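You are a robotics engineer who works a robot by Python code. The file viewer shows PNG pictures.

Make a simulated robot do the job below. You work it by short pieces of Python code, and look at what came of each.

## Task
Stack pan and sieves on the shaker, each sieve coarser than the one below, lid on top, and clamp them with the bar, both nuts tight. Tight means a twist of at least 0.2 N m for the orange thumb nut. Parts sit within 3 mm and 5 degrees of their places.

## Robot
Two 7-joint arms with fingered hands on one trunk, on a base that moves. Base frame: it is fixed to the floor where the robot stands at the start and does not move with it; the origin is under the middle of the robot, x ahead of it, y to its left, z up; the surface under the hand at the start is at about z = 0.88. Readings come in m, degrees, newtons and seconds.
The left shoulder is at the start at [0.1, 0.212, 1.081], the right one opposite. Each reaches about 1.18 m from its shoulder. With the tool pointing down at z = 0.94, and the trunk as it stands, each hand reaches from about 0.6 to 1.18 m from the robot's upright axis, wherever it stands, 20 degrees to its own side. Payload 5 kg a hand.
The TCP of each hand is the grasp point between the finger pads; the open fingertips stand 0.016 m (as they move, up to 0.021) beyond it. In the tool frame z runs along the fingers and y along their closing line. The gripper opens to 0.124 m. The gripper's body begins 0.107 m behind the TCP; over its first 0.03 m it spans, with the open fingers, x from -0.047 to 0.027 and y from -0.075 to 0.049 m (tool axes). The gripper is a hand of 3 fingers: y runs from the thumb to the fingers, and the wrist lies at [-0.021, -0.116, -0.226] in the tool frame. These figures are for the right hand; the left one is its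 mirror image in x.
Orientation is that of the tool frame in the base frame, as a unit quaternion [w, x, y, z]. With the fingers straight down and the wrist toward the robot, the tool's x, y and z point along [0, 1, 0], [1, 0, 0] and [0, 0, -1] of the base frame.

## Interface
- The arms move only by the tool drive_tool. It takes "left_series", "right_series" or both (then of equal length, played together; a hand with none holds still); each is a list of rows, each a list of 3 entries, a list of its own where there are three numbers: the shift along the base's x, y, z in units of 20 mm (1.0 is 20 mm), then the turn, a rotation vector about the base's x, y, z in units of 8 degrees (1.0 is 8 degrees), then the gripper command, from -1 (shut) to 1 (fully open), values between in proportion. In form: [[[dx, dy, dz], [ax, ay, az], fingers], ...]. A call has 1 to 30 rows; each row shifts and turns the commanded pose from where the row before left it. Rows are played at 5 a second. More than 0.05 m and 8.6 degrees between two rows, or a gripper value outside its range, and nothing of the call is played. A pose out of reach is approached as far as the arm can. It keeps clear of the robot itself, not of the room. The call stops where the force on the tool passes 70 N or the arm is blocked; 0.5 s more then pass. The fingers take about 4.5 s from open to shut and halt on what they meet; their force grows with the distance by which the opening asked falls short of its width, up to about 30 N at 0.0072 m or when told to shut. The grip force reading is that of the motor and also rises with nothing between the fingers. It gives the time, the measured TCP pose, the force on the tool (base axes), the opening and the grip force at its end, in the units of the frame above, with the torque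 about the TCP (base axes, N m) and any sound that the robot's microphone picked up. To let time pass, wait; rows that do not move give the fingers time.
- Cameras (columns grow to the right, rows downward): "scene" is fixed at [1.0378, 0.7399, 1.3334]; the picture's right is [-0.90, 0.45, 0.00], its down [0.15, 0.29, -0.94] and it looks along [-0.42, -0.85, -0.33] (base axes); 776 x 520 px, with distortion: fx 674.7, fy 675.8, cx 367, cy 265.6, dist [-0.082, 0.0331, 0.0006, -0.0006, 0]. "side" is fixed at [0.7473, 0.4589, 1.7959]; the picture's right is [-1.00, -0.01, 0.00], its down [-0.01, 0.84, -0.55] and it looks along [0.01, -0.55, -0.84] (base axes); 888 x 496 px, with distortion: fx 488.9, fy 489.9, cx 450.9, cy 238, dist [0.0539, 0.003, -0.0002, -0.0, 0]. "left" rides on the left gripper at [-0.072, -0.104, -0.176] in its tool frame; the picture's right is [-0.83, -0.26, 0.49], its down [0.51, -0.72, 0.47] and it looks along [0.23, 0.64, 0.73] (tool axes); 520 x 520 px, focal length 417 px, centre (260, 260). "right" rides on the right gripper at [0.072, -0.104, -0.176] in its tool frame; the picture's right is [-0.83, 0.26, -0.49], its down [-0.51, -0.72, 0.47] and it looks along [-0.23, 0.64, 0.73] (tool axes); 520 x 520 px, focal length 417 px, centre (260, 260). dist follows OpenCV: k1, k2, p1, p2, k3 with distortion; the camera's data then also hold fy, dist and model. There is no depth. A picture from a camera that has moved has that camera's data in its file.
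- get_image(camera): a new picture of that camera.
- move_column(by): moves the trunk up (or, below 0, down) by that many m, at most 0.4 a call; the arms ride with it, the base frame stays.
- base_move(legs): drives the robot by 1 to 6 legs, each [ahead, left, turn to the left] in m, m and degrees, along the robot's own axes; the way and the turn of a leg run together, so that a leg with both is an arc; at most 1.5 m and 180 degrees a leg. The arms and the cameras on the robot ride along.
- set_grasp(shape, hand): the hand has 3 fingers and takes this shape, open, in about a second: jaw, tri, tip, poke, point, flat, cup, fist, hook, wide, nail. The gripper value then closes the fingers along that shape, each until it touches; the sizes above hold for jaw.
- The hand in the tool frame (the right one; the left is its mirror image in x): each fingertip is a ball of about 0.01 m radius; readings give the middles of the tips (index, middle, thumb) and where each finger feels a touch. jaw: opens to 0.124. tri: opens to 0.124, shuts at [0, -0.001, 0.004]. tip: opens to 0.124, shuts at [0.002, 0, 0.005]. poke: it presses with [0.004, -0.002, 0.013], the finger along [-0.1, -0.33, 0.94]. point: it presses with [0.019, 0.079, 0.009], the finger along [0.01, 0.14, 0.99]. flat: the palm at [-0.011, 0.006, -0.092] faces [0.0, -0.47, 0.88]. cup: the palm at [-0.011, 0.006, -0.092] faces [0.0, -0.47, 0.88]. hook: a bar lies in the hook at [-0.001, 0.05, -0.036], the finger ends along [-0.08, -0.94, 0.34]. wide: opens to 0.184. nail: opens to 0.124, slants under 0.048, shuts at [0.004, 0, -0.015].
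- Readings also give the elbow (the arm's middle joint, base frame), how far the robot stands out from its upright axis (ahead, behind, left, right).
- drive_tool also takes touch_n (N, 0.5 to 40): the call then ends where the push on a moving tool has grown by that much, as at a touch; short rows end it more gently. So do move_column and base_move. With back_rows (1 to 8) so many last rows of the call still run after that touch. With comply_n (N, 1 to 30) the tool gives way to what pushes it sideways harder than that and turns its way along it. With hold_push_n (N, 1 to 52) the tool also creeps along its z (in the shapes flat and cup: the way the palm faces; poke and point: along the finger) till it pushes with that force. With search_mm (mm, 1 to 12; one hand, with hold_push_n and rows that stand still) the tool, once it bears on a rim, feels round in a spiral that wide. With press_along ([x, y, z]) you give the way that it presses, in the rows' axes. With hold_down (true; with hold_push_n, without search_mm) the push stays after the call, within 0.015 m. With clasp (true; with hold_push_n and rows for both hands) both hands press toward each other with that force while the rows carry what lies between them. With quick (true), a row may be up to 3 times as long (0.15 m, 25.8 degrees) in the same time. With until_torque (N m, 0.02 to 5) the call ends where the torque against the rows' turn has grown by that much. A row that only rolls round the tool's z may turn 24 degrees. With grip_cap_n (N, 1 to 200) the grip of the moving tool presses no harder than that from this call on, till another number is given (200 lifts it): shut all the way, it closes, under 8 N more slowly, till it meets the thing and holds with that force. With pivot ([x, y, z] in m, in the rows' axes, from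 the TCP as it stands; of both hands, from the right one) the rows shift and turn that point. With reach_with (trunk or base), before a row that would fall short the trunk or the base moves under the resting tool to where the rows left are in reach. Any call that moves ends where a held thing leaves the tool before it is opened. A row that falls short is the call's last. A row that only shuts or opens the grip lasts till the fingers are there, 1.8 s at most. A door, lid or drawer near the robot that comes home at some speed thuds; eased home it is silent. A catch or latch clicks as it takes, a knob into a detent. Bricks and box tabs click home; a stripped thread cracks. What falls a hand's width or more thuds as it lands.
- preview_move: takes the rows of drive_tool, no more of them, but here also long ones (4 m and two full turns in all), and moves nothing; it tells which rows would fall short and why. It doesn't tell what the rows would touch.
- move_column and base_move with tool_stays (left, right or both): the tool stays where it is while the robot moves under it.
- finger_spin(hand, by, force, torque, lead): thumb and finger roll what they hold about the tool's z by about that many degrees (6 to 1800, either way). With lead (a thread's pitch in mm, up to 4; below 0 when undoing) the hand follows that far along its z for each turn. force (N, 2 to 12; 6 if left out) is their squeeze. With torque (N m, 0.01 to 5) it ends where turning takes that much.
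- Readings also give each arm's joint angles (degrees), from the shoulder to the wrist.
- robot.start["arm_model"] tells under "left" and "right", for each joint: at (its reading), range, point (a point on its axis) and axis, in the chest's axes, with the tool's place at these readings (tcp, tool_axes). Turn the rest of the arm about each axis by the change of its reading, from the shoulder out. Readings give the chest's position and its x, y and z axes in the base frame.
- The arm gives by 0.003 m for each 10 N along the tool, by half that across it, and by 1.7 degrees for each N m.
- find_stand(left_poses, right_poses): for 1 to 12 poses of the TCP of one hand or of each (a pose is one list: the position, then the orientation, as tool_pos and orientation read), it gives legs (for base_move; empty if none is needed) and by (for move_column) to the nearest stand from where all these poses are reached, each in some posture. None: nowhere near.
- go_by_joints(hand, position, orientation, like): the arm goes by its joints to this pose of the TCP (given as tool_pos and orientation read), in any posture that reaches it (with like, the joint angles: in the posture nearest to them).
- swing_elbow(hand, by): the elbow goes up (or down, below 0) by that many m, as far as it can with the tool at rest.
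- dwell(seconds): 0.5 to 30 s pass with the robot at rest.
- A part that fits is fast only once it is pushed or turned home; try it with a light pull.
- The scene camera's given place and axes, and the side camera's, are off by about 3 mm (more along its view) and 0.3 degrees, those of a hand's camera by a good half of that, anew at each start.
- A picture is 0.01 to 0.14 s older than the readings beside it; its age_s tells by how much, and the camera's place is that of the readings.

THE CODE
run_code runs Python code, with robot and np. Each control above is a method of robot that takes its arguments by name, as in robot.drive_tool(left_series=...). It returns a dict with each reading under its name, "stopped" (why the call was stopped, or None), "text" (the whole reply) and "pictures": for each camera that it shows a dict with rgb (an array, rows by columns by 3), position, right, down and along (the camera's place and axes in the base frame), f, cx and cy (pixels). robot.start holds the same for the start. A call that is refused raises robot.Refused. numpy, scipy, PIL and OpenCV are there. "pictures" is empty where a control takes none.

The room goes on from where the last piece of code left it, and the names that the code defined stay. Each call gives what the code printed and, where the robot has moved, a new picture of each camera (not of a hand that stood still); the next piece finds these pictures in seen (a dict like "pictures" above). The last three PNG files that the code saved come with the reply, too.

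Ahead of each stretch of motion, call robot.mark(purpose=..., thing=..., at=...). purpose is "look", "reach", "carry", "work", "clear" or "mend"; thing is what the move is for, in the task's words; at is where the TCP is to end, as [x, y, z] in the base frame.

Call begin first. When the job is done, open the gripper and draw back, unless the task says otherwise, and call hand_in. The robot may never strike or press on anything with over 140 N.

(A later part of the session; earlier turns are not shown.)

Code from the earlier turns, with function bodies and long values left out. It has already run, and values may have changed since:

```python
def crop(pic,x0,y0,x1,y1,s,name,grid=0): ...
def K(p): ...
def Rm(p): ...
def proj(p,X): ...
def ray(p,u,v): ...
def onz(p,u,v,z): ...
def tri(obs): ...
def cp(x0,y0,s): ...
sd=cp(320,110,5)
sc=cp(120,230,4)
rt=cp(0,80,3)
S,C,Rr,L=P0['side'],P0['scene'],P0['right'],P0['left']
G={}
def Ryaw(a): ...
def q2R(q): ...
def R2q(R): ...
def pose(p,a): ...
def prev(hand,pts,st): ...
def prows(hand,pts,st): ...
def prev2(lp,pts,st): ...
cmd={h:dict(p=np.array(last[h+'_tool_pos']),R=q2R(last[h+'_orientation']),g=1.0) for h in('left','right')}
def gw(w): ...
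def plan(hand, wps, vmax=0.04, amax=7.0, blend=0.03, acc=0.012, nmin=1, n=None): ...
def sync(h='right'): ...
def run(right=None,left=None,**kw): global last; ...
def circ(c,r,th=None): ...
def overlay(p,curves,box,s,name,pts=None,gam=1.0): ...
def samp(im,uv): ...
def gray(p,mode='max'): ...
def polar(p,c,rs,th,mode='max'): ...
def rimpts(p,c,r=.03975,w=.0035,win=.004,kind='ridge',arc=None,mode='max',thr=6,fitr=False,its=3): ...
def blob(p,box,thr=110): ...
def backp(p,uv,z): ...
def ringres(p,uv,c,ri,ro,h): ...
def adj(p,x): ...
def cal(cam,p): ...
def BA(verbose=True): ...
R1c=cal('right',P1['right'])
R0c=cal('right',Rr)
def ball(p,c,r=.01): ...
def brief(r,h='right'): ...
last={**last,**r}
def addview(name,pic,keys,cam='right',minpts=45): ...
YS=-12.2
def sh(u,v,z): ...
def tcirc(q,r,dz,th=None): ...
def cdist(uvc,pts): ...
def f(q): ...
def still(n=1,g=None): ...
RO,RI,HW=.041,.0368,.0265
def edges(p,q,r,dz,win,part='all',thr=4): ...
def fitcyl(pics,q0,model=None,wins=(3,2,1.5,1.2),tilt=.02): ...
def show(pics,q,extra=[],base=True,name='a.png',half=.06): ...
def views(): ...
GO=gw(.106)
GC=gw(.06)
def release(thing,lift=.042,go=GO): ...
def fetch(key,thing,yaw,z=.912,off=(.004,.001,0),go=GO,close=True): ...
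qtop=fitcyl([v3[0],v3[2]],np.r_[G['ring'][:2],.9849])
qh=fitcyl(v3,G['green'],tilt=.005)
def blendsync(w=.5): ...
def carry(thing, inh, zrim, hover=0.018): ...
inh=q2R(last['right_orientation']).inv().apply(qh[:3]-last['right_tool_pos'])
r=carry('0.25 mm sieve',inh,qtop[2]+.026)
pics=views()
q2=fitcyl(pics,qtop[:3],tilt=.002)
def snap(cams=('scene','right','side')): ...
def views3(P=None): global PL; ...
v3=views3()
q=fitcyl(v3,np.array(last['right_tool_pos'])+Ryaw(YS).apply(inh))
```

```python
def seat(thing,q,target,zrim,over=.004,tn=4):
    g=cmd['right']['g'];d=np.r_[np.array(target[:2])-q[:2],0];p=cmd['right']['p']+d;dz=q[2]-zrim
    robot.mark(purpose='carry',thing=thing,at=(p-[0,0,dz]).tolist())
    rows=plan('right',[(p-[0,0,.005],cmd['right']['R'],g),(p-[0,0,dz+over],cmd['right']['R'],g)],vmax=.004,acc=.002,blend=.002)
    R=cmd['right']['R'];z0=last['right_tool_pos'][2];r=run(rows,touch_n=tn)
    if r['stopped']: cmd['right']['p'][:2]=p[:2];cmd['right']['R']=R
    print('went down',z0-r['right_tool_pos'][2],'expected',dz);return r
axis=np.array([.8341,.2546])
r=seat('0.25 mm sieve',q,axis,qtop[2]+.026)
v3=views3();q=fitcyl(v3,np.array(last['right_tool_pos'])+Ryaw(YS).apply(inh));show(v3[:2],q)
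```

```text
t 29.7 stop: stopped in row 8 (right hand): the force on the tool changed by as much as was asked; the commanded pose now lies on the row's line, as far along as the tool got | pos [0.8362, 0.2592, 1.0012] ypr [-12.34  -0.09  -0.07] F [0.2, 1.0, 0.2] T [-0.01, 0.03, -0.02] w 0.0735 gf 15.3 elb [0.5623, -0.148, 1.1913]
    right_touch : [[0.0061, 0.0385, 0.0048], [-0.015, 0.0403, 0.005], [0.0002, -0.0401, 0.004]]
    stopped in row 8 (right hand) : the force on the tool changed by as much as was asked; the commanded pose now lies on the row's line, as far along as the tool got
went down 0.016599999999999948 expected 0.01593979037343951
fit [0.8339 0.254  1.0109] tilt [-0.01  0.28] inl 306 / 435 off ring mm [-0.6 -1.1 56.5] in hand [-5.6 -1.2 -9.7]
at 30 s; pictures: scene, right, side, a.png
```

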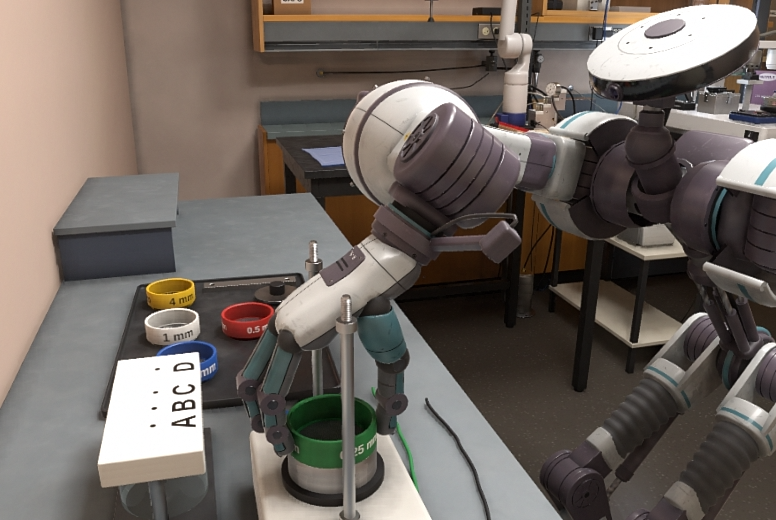

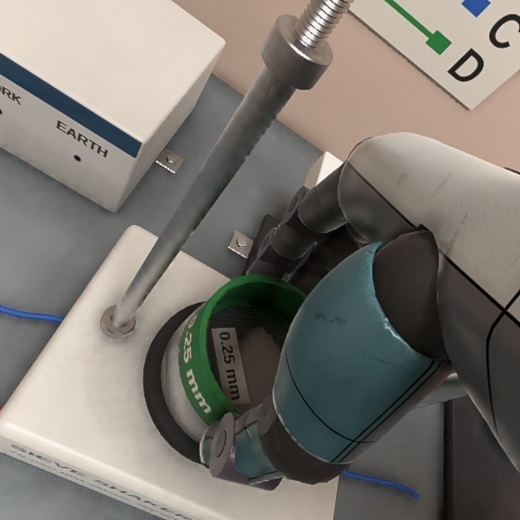

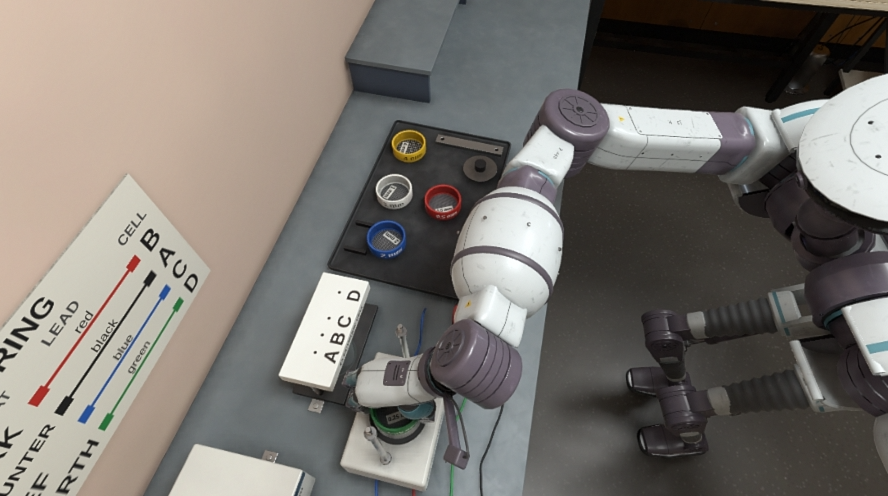

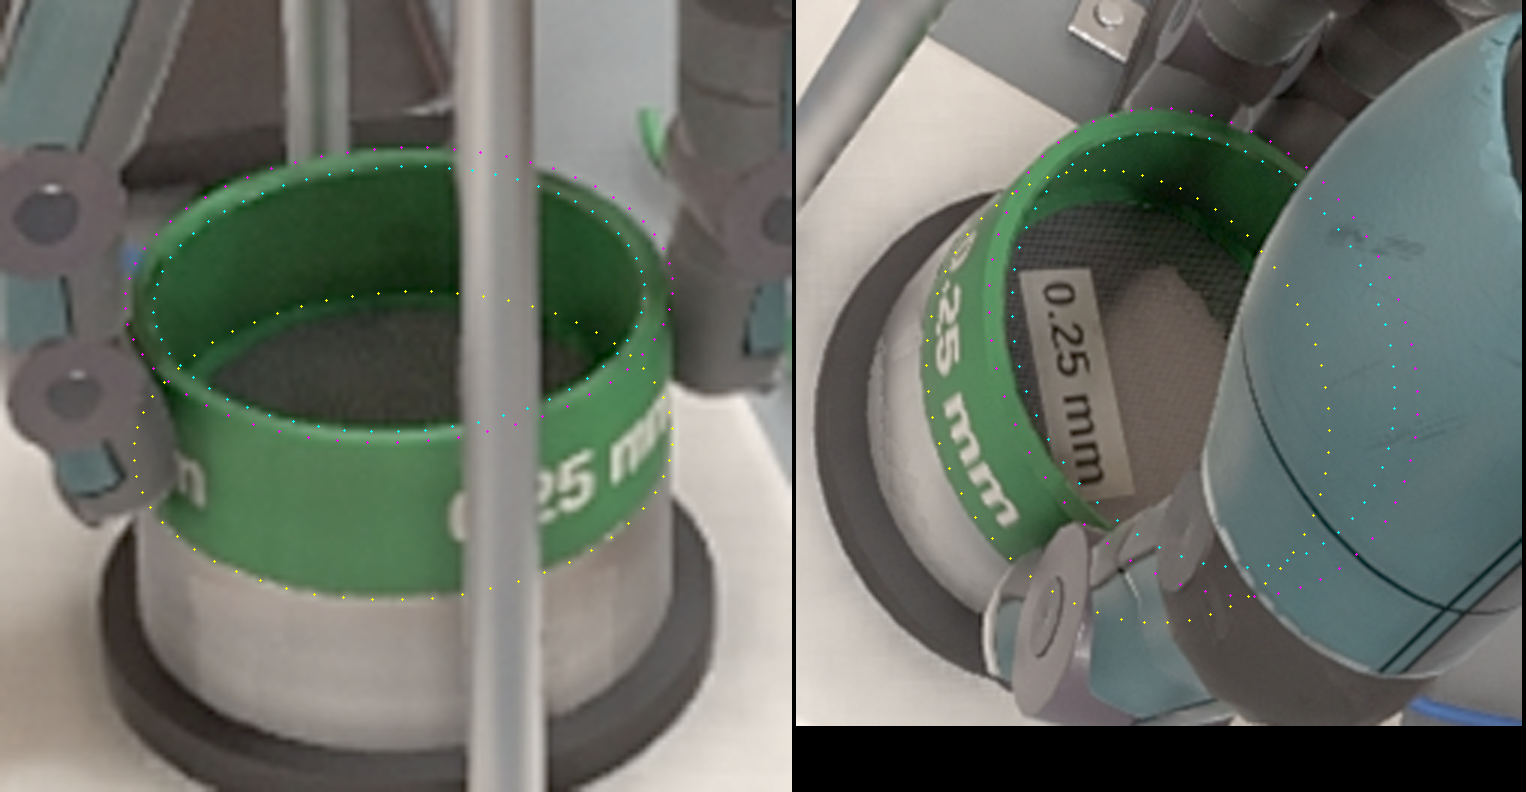

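```python
r=release('0.25 mm sieve')
blendsync()
if not r['stopped']: r=fetch('red','0.5 mm sieve',35)
v3=views3()
qtop=fitcyl([v3[0],v3[2]],q[:3])
qh=fitcyl(v3,G['red'],tilt=.005)
```

```text
t 32.2 stop: None | pos [0.8372, 0.2591, 1.0427] ypr [-12.18  -0.09  -0.07] F [-0.3, -0.7, 0.5] T [0.01, -0.03, 0.01] w 0.1084 gf 0.1 elb [0.5575, -0.1456, 1.217]
20
t 36.5 stop: None | pos [0.7708, -0.2171, 0.9126] ypr [34.97 -0.1   0.05] F [0.0, 0.4, 1.0] T [0.01, 0.02, -0.01] w 0.1084 gf 0.0 elb [0.3711, -0.6067, 1.0873]
t 38.1 stop: None | pos [0.7707, -0.2168, 0.913] ypr [34.97 -0.15 -0.05] F [-0.5, 1.3, 0.9] T [-0.02, 0.02, 0.03] w 0.0741 gf 15.3 elb [0.3711, -0.6067, 1.0873]
    left_mean force : [-0.02, 0.09, -0.02]
    right_mean force : [-0.13, -0.17, -0.1]
    right_touch : [[0.0071, 0.0376, 0.0057], [-0.0148, 0.0393, 0.0046], [-0.0012, -0.0408, 0.0043]]
fit [0.8339 0.2541 1.011 ] tilt [0.04 0.01] inl 361 / 411 off ring mm [-0.5 -0.9 56.6] in hand [349.5 322.  -97.4]
fit [ 0.7714 -0.2225  0.9207] tilt [ 0.21 -0.35] inl 388 / 510 off ring mm [ -63.  -477.5  -33.7] in hand [-5.1 -2.6 -7.7]
at 38 s; pictures: scene, right, side
```

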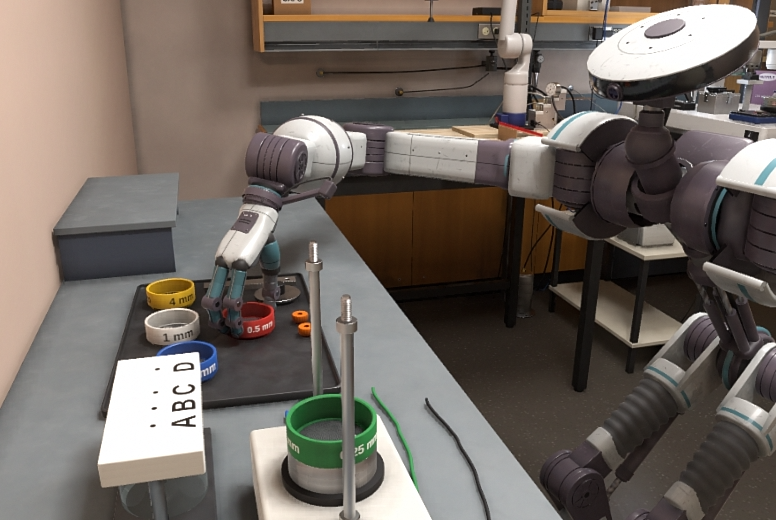

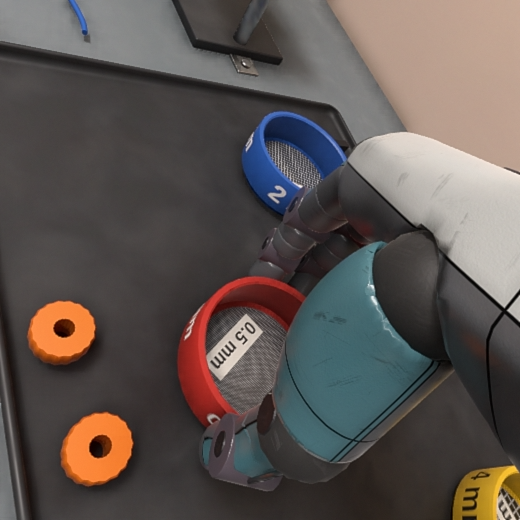

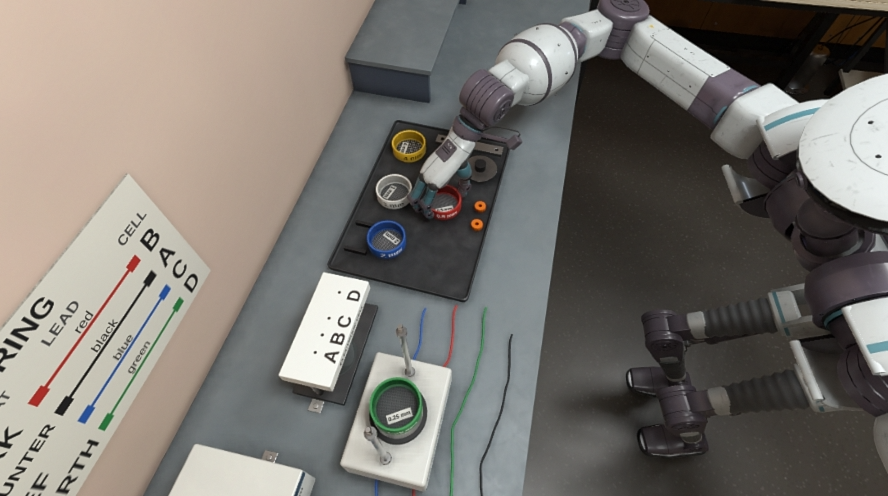

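```python
P7=PL;st7=dict(last)
PITCH=.0264
def place(thing,qh,qtop):
    inh=q2R(last['right_orientation']).inv().apply(qh[:3]-last['right_tool_pos'])
    r=carry(thing,inh+[.001,.0003,0],qtop[2]+PITCH)
    v3=views3();q=fitcyl(v3,np.array(last['right_tool_pos'])+Ryaw(YS).apply(inh));HOV.append((PL,dict(last)))
    show(v3[:2],q,[circ(qtop,RO)],name='a.png')
    tgt=.7*qtop[:2]+.3*G['ring'][:2]
    if r['stopped'] or np.linalg.norm(q[:2]-tgt)>.0035 or np.degrees(np.linalg.norm(q[3:]))>2: print('hold on');return q
    r=seat(thing,q,tgt,qtop[2]+PITCH)
    v3=views3();q=fitcyl(v3,np.array(last['right_tool_pos'])+Ryaw(YS).apply(inh));show(v3[:2],q,name='b.png');return q
HOV=[]
q=place('0.5 mm sieve',qh,qtop)
```

```text
20
t 42.5 stop: None | pos [0.8383, 0.2587, 1.0495] ypr [-12.5    0.05  -0.25] F [-0.2, 0.5, -0.4] T [0.02, -0.02, 0.03] w 0.074 gf 15.3 elb [0.5543, -0.1435, 1.2158]
    right_touch : [[0.0072, 0.0384, 0.0051], [-0.0142, 0.0391, 0.0052], [-0.0014, -0.0388, 0.0041]]
fit [0.8342 0.2543 1.0558] tilt [ 0.34 -0.7 ] inl 264 / 446 off ring mm [ -0.3  -0.8 101.3] in hand [-5.3 -3.  -6.2]
t 44.7 stop: stopped in row 8 (right hand): the force on the tool changed by as much as was asked; the commanded pose now lies on the row's line, as far along as the tool got | pos [0.8376, 0.2592, 1.0296] ypr [-12.5   -0.11  -0.23] F [0.2, 0.4, 0.8] T [-0.03, 0.03, 0.0] w 0.0735 gf 14.9 elb [0.5546, -0.1446, 1.2095]
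    right_touch : [[0.0071, 0.0376, 0.0055], [-0.0133, 0.0392, 0.0052], [-0.0001, -0.0395, 0.004]]
    stopped in row 8 (right hand) : the force on the tool changed by as much as was asked; the commanded pose now lies on the row's line, as far along as the tool got
went down 0.01990000000000003 expected 0.01836422902348911
fit [0.8342 0.2553 1.0375] tilt [-0.47 -1.14] inl 288 / 436 off ring mm [-0.3  0.3 83. ] in hand [-4.5 -2.5 -7.9]
at 45 s; pictures: scene, right, side, a.png, b.png
```

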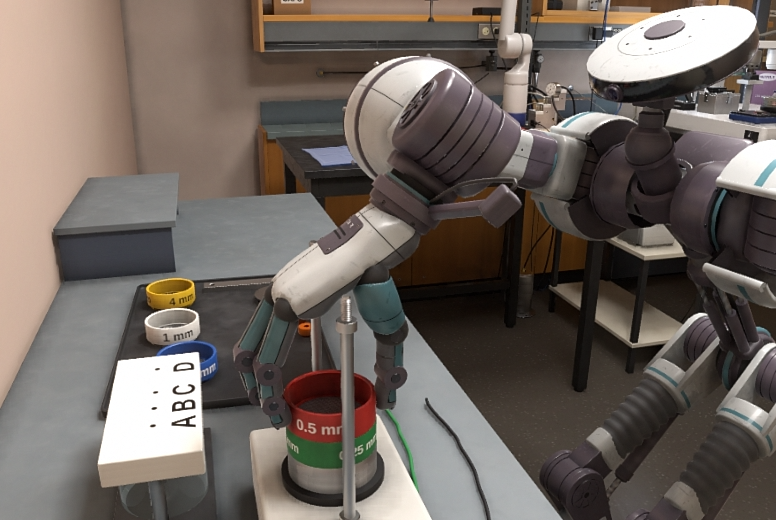

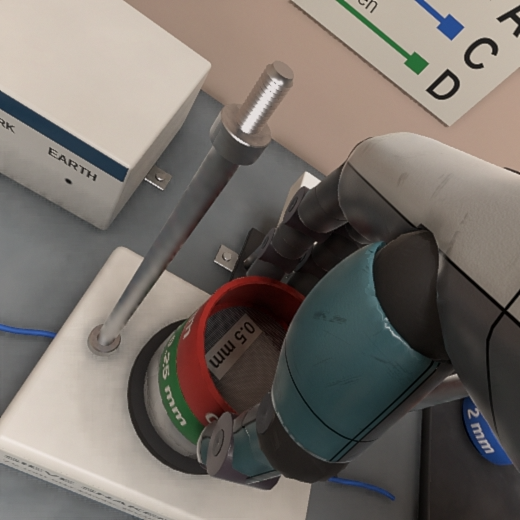

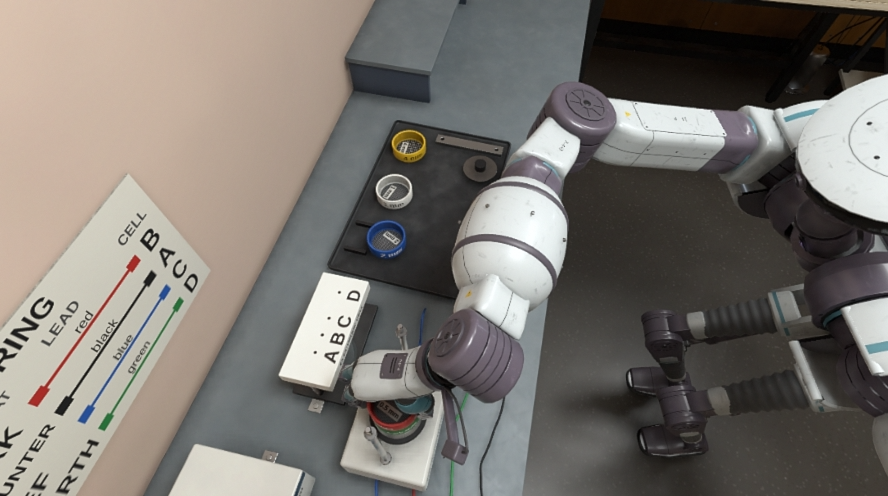

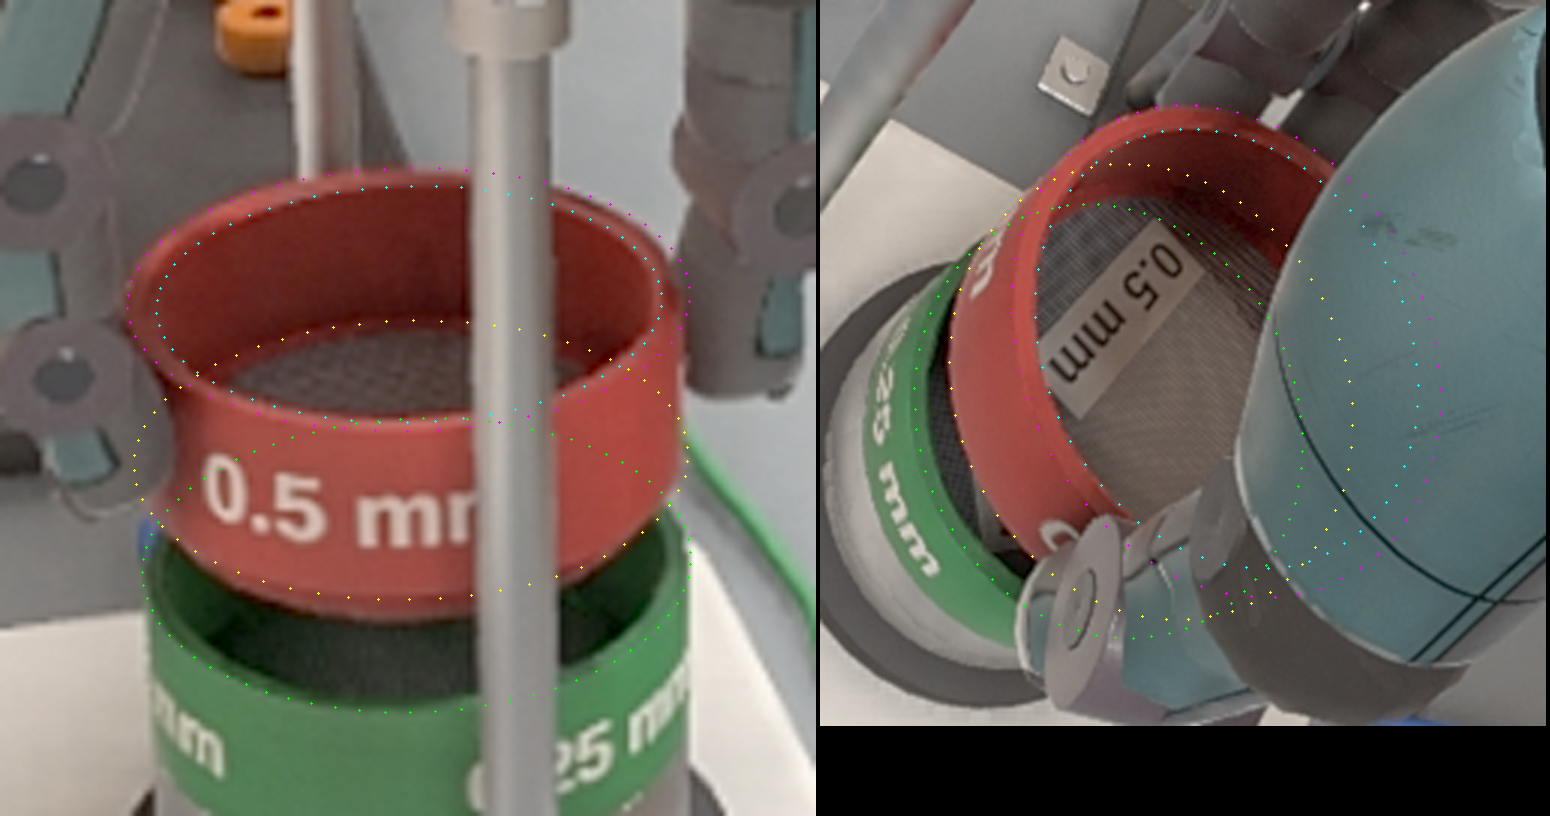

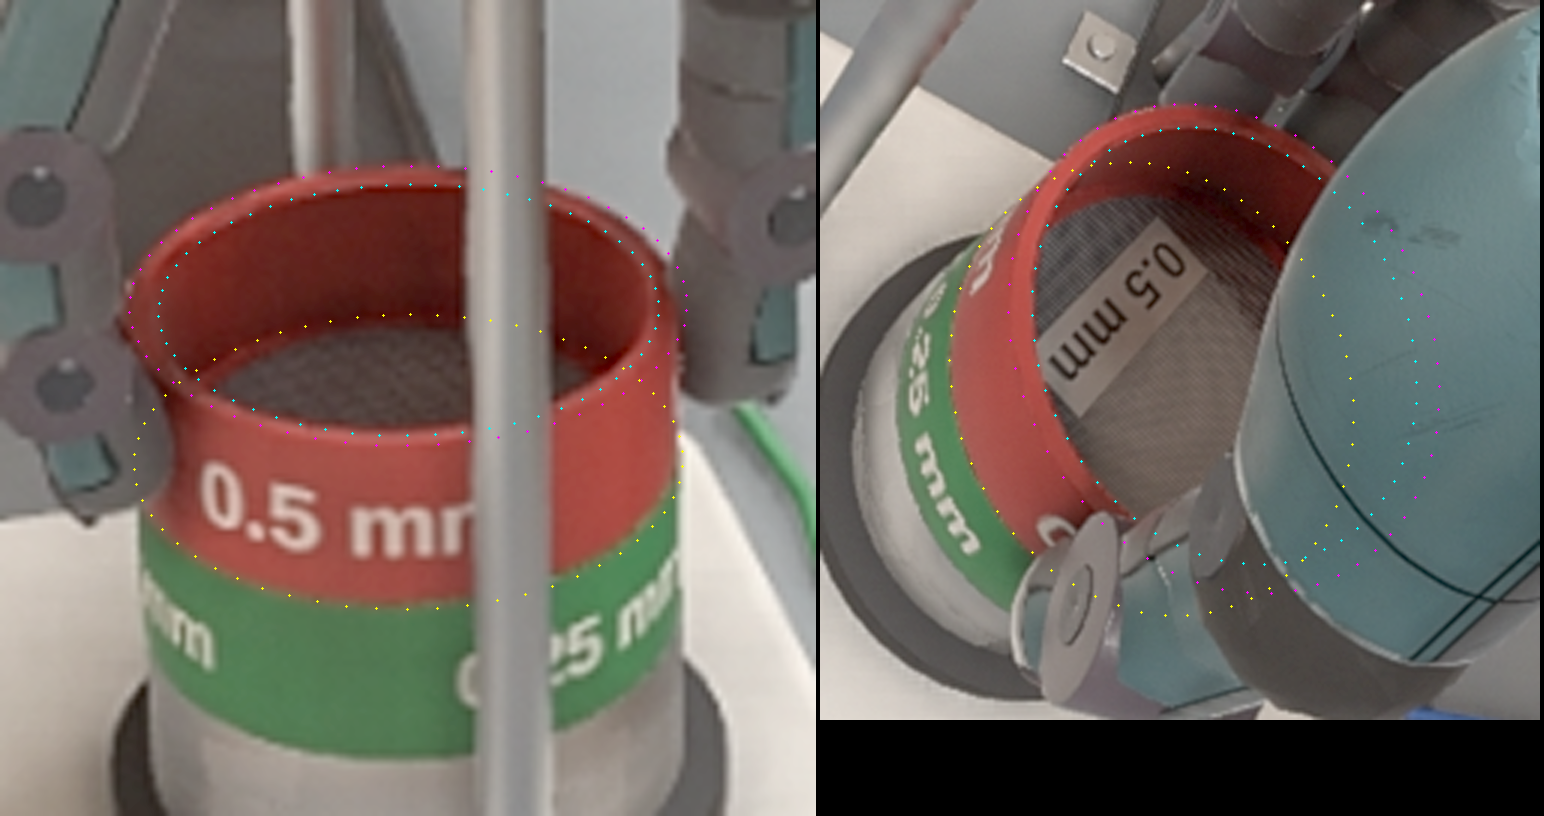

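```python
S0,C0=cal('side',S),cal('scene',C)
for uv in[(350,95),(262,265),(146,494)]: print('wall',onz(S0,*uv,.884))
print('tray corner',tri([(S0,*sd(945,165)),(C0,*sc(716,177)),(R0c,*rt(280,1095))]))
print('tray corner',tri([(S0,*sd(388,57)),(C0,*sc(76,220)),(R0c,*rt(757,522))]))
print('tray corner',tri([(S0,*sd(730,945)),(C0,*sc(876,622))]))
print(onz(S0,*sd(45,780),.896))
for uv in[(182,562),(255,578),(122,690),(232,712)]: print('rib',onz(S0,*sd(*uv),.897))
print(tri([(S0,*sd(182,560)),(R1c,*cp(0,20,4)(1022,498))]))
```

```text
wall [ 1.034  -0.5994  0.884 ]
wall [ 1.1541 -0.0629  0.884 ]
wall [1.2386 0.3641 0.884 ]
tray corner (array([ 0.6111, -0.4191,  0.8946]), [array([-0.3,  0.2]), array([-0.3, -0.3]), array([-0.6,  1.1])])
tray corner (array([ 0.8986, -0.4921,  0.895 ]), [array([-0.8, -0.3]), array([1.5, 0.5]), array([ 0.5, -0.3])])
tray corner (array([0.7204, 0.0155, 0.8949]), [array([-0.3, -0.2]), array([0.5, 0.1])])
[ 1.0095 -0.0565  0.896 ]
rib [ 0.9651 -0.1689  0.897 ]
rib [ 0.9316 -0.1607  0.897 ]
rib [ 0.9828 -0.1011  0.897 ]
rib [ 0.9342 -0.0906  0.897 ]
(array([ 0.9653, -0.1696,  0.898 ]), [array([-0.1, -0.1]), array([-0.4,  0. ])])
at 45 s; pictures: none, as the robot has not moved
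```

```python
r=release('0.5 mm sieve')
blendsync()
if not r['stopped']: r=fetch('white','1 mm sieve',0)
v3=views3();P8=PL;st8=dict(last)
qtop=fitcyl([v3[0],v3[2]],q[:3])
qh=fitcyl(v3,G['white'],tilt=.005)
```

```text
t 47.2 stop: None | pos [0.8378, 0.2594, 1.0733] ypr [-12.5   -0.11  -0.23] F [-1.1, -0.2, 0.8] T [0.0, -0.02, -0.02] w 0.1079 gf 0.1 elb [0.5497, -0.1383, 1.2262]
22
t 51.9 stop: None | pos [0.887, -0.245, 0.912] ypr [-0.24  0.    0.16] F [-0.5, 1.0, 0.4] T [-0.03, -0.01, 0.02] w 0.108 gf 0.0 elb [0.4299, -0.551, 1.1156]
t 53.5 stop: None | pos [0.887, -0.2447, 0.9123] ypr [-0.24  0.    0.16] F [-1.1, -0.7, -0.2] T [0.01, -0.02, -0.01] w 0.0742 gf 15.1 elb [0.4299, -0.551, 1.1156]
    left_mean force : [-0.13, -0.02, 0.16]
    right_mean force : [-0.1, 0.28, 0.05]
    right_touch : [[0.0073, 0.0372, 0.0052], [-0.014, 0.0383, 0.0061], [-0.0018, -0.0431, 0.0043]]
fit [0.8345 0.2535 1.0369] tilt [ 0.19 -0.15] inl 378 / 427 off ring mm [ 0.1 -1.6 82.4] in hand [ 498.3  -54.6 -123.1]
fit [ 0.8829 -0.2497  0.9218] tilt [-0.2   0.03] inl 490 / 575 off ring mm [  48.4 -504.7  -32.6] in hand [-5.  -4.1 -9.5]
at 54 s; pictures: scene, right, side
```

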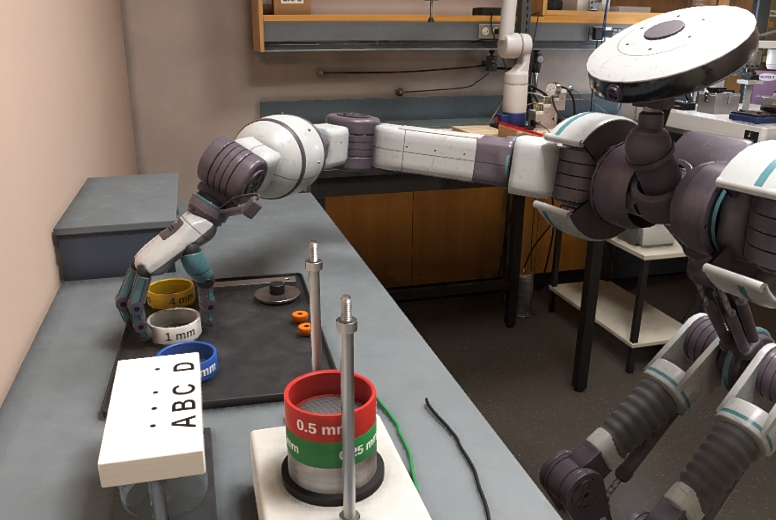

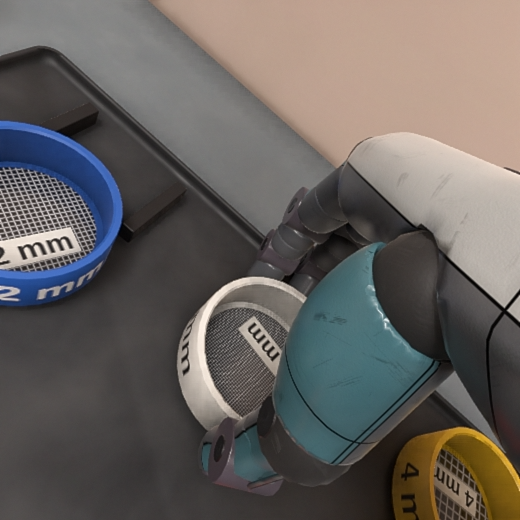

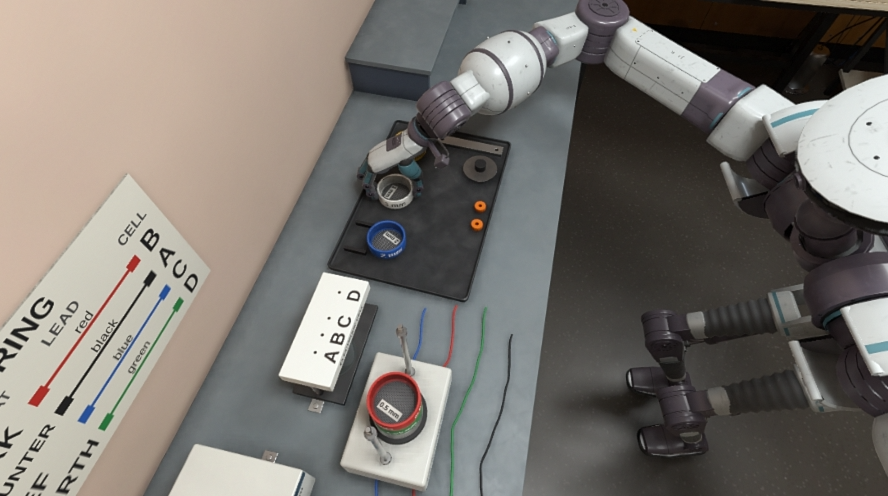

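```python
q=place('1 mm sieve',qh,qtop)
```

```text
21
t 58.1 stop: None | pos [0.8379, 0.2586, 1.0697] ypr [-12.18   0.14  -0.18] F [0.1, 0.2, -0.7] T [0.0, -0.01, -0.02] w 0.0731 gf 14.9 elb [0.551, -0.1447, 1.2357]
    right_touch : [[0.007, 0.0368, 0.0054], [-0.0144, 0.0361, 0.0056], [-0.0021, -0.0423, 0.0038]]
fit [0.8336 0.2543 1.0792] tilt [-0.11  0.01] inl 341 / 452 off ring mm [ -0.9  -0.7 124.8] in hand [-5.1 -3.3 -9.5]
t 60.2 stop: stopped in row 8 (right hand): the force on the tool changed by as much as was asked; the commanded pose now lies on the row's line, as far along as the tool got | pos [0.8396, 0.2572, 1.0549] ypr [-12.25   0.14  -0.18] F [0.1, 1.2, 0.2] T [0.02, -0.03, 0.01] w 0.0724 gf 15.3 elb [0.5515, -0.1431, 1.2289]
    right_touch : [[0.0071, 0.0365, 0.0048], [-0.0144, 0.0369, 0.0057], [-0.0021, -0.0426, 0.0041]]
    stopped in row 8 (right hand) : the force on the tool changed by as much as was asked; the commanded pose now lies on the row's line, as far along as the tool got
went down 0.014800000000000146 expected 0.015924245420586125
fit [0.8346 0.2527 1.0635] tilt [ 0.23 -0.33] inl 385 / 463 off ring mm [  0.2  -2.4 109.1] in hand [-5.5 -3.9 -8.6]
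at 60 s; pictures: scene, right, side, a.png, b.png
```

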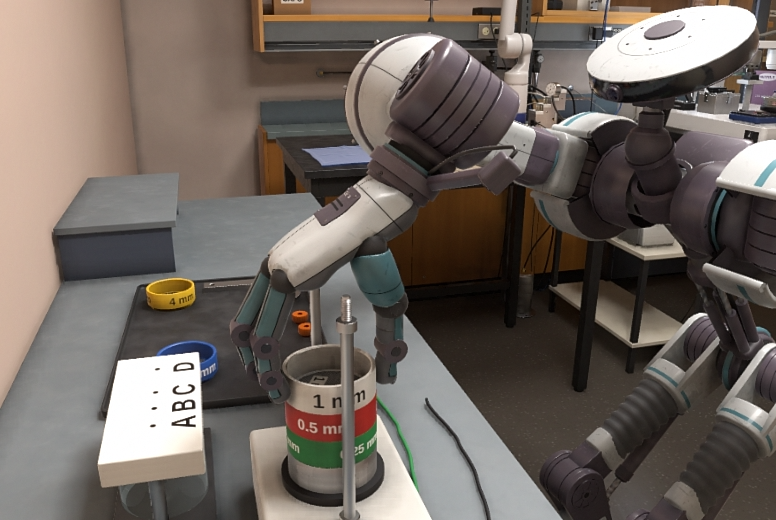

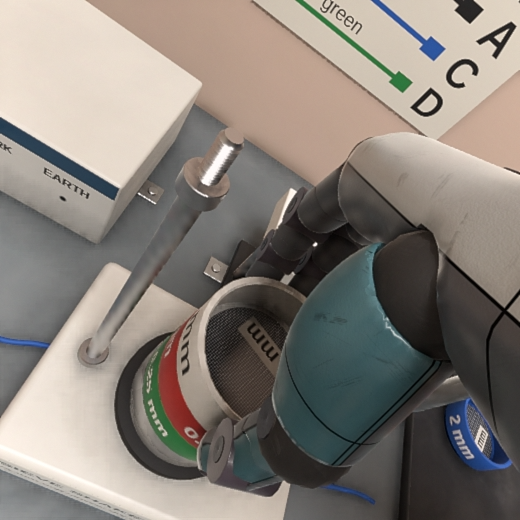

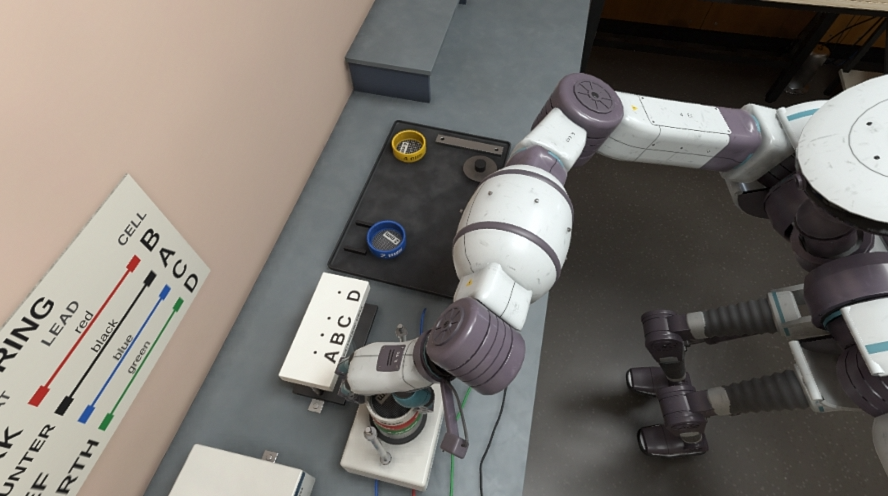

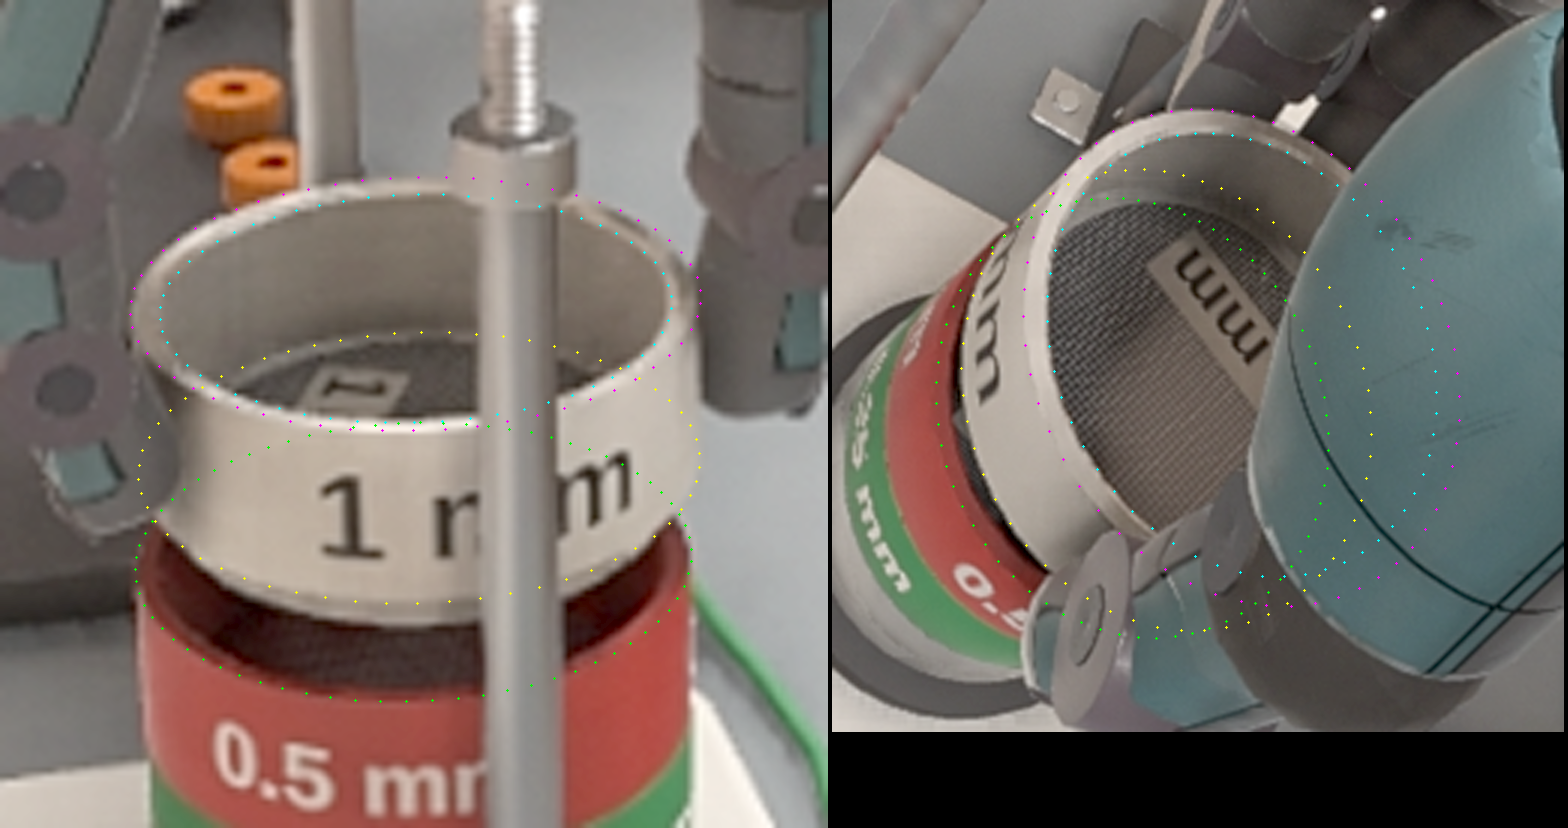

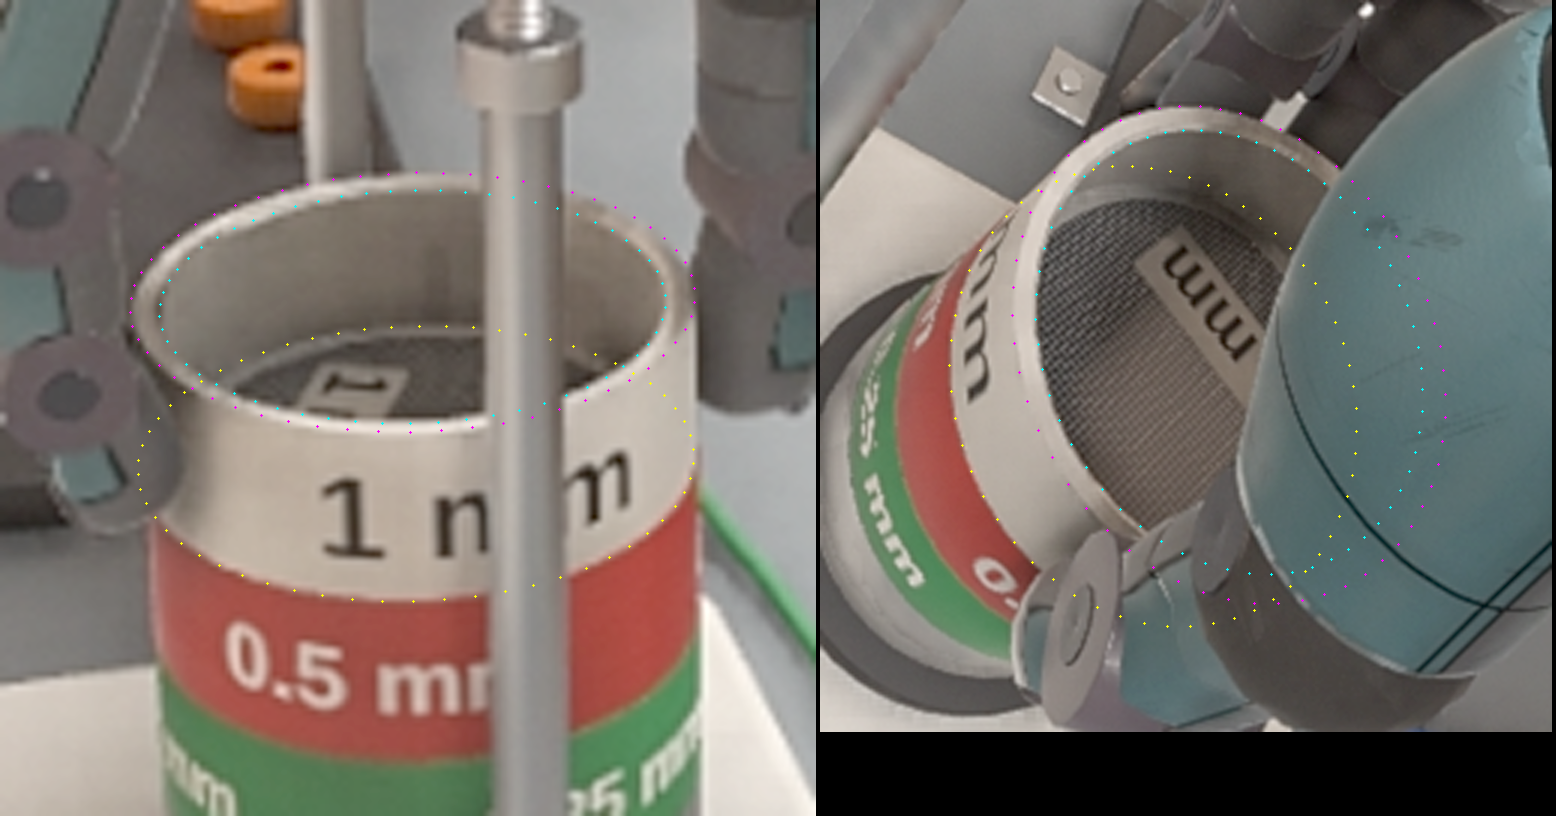

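```python
p=cmd['right']['p']+[0,.0018,0]
robot.mark(purpose='carry',thing='1 mm sieve',at=p.tolist())
r=run(plan('right',[(p,cmd['right']['R'],cmd['right']['g'])],n=2))
v3=views3();q=fitcyl(v3,q[:3]+[0,.001,0])
```

```text
t 60.9 stop: None | pos [0.8391, 0.2588, 1.0526] ypr [-12.25   0.14  -0.18] F [-0.2, 0.6, 0.0] T [-0.01, -0.03, -0.01] w 0.0724 gf 15.1 elb [0.5508, -0.1426, 1.2286]
    right_touch : [[0.0068, 0.0363, 0.0047], [-0.0145, 0.038, 0.0049], [-0.0017, -0.043, 0.0035]]
fit [0.8342 0.2538 1.063 ] tilt [-0.14 -0.15] inl 319 / 437 off ring mm [ -0.3  -1.3 108.5] in hand [ -6.   -3.8 -10.3]
at 61 s; pictures: scene, side
```

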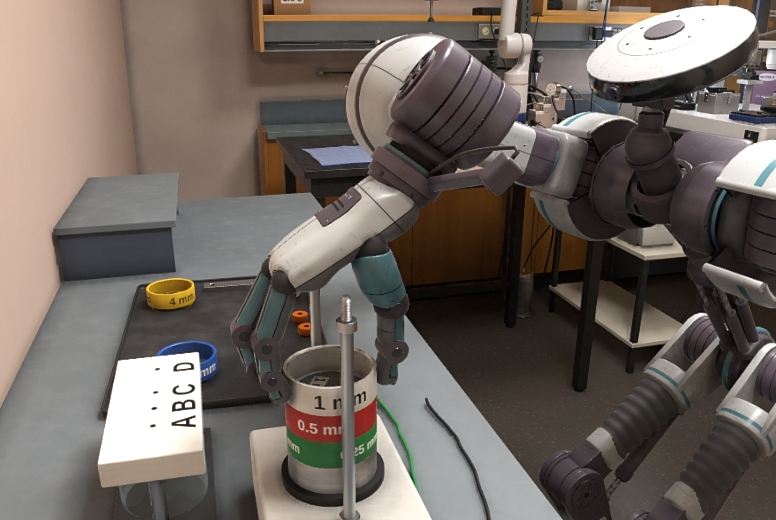

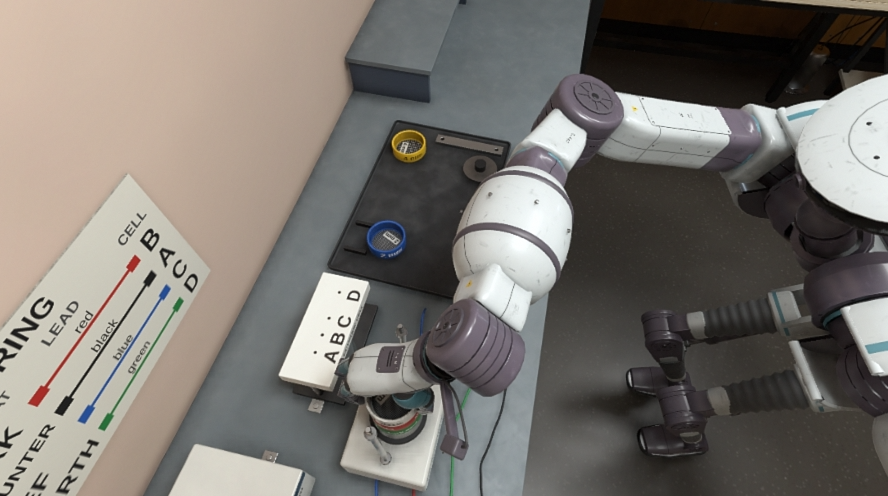

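```python
r=release('1 mm sieve')
blendsync()
if not r['stopped']: r=fetch('blue','2 mm sieve',-10,z=.9125,off=(.004,.002,0))
v3=views3();P9=PL;st9=dict(last)
qtop=fitcyl([v3[0],v3[2]],q[:3])
qh=fitcyl(v3[1:],G['blue'],tilt=.005)
```

```text
t 63.5 stop: None | pos [0.8386, 0.2599, 1.0949] ypr [-12.18   0.14  -0.18] F [0.9, 0.0, -0.6] T [0.0, 0.01, 0.0] w 0.1057 gf 0.1 elb [0.5416, -0.1363, 1.2445]
20
t 68.0 stop: None | pos [0.8944, -0.1134, 0.9126] ypr [-10.23  -0.23   0.1 ] F [0.5, -0.5, 0.6] T [0.01, 0.0, 0.02] w 0.1062 gf 0.1 elb [0.5054, -0.4655, 1.1335]
t 69.4 stop: None | pos [0.8944, -0.1133, 0.9129] ypr [-10.23  -0.23   0.1 ] F [-0.7, 0.1, 0.3] T [0.0, 0.02, -0.02] w 0.0749 gf 15.3 elb [0.5054, -0.4655, 1.1335]
    left_mean force : [0.01, 0.04, 0.21]
    right_mean force : [0.02, 0.27, 0.18]
    right_touch : [[0.0077, 0.0397, 0.0054], [-0.0124, 0.0402, 0.0047], [-0.0007, -0.0399, 0.0042]]
fit [0.8336 0.2539 1.0629] tilt [ 0.1  -0.05] inl 410 / 429 off ring mm [ -0.9  -1.2 108.4] in hand [ 350.8 -124.4 -149.8]
fit [ 0.8904 -0.116   0.9251] tilt [0.08 3.98] inl 204 / 305 off ring mm [  55.9 -371.   -29.4] in hand [ -3.3  -3.4 -12.2]
at 69 s; pictures: scene, right, side
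```

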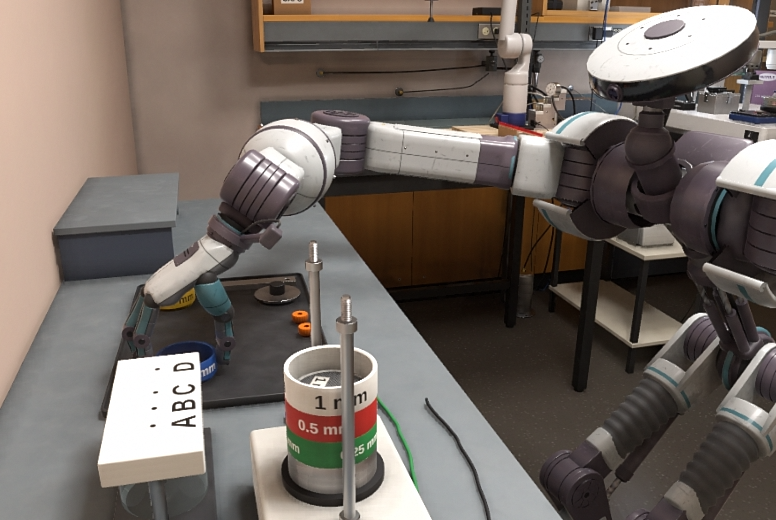

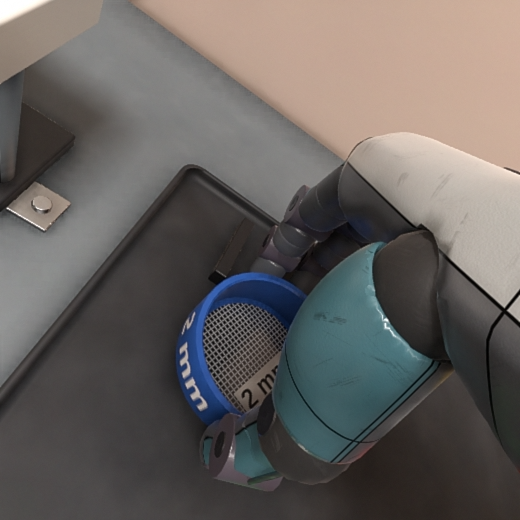

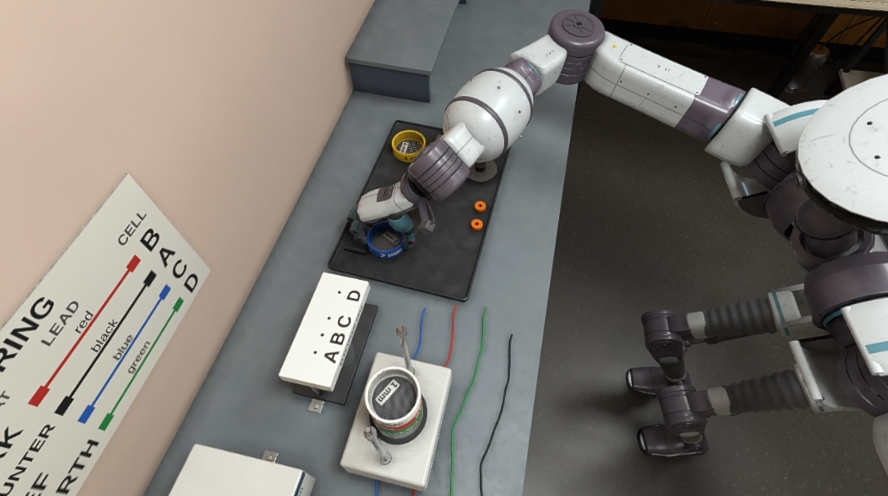

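```python
show(v3[1:],qh,name='a.png')
qh2=fitcyl(v3[1:],np.array(last['right_tool_pos'])+Ryaw(-10.2).apply([-.004,-.001,-.008]),tilt=.002,wins=(2,1.5,1.2))
show(v3[1:],qh2,name='b.png')
```

```text
fit [ 0.8905 -0.1161  0.9245] tilt [-0.    3.31] inl 203 / 307 off ring mm [  56.  -371.1  -29.9] in hand [ -3.4  -3.3 -11.6]
at 69 s; pictures: a.png, b.png
```

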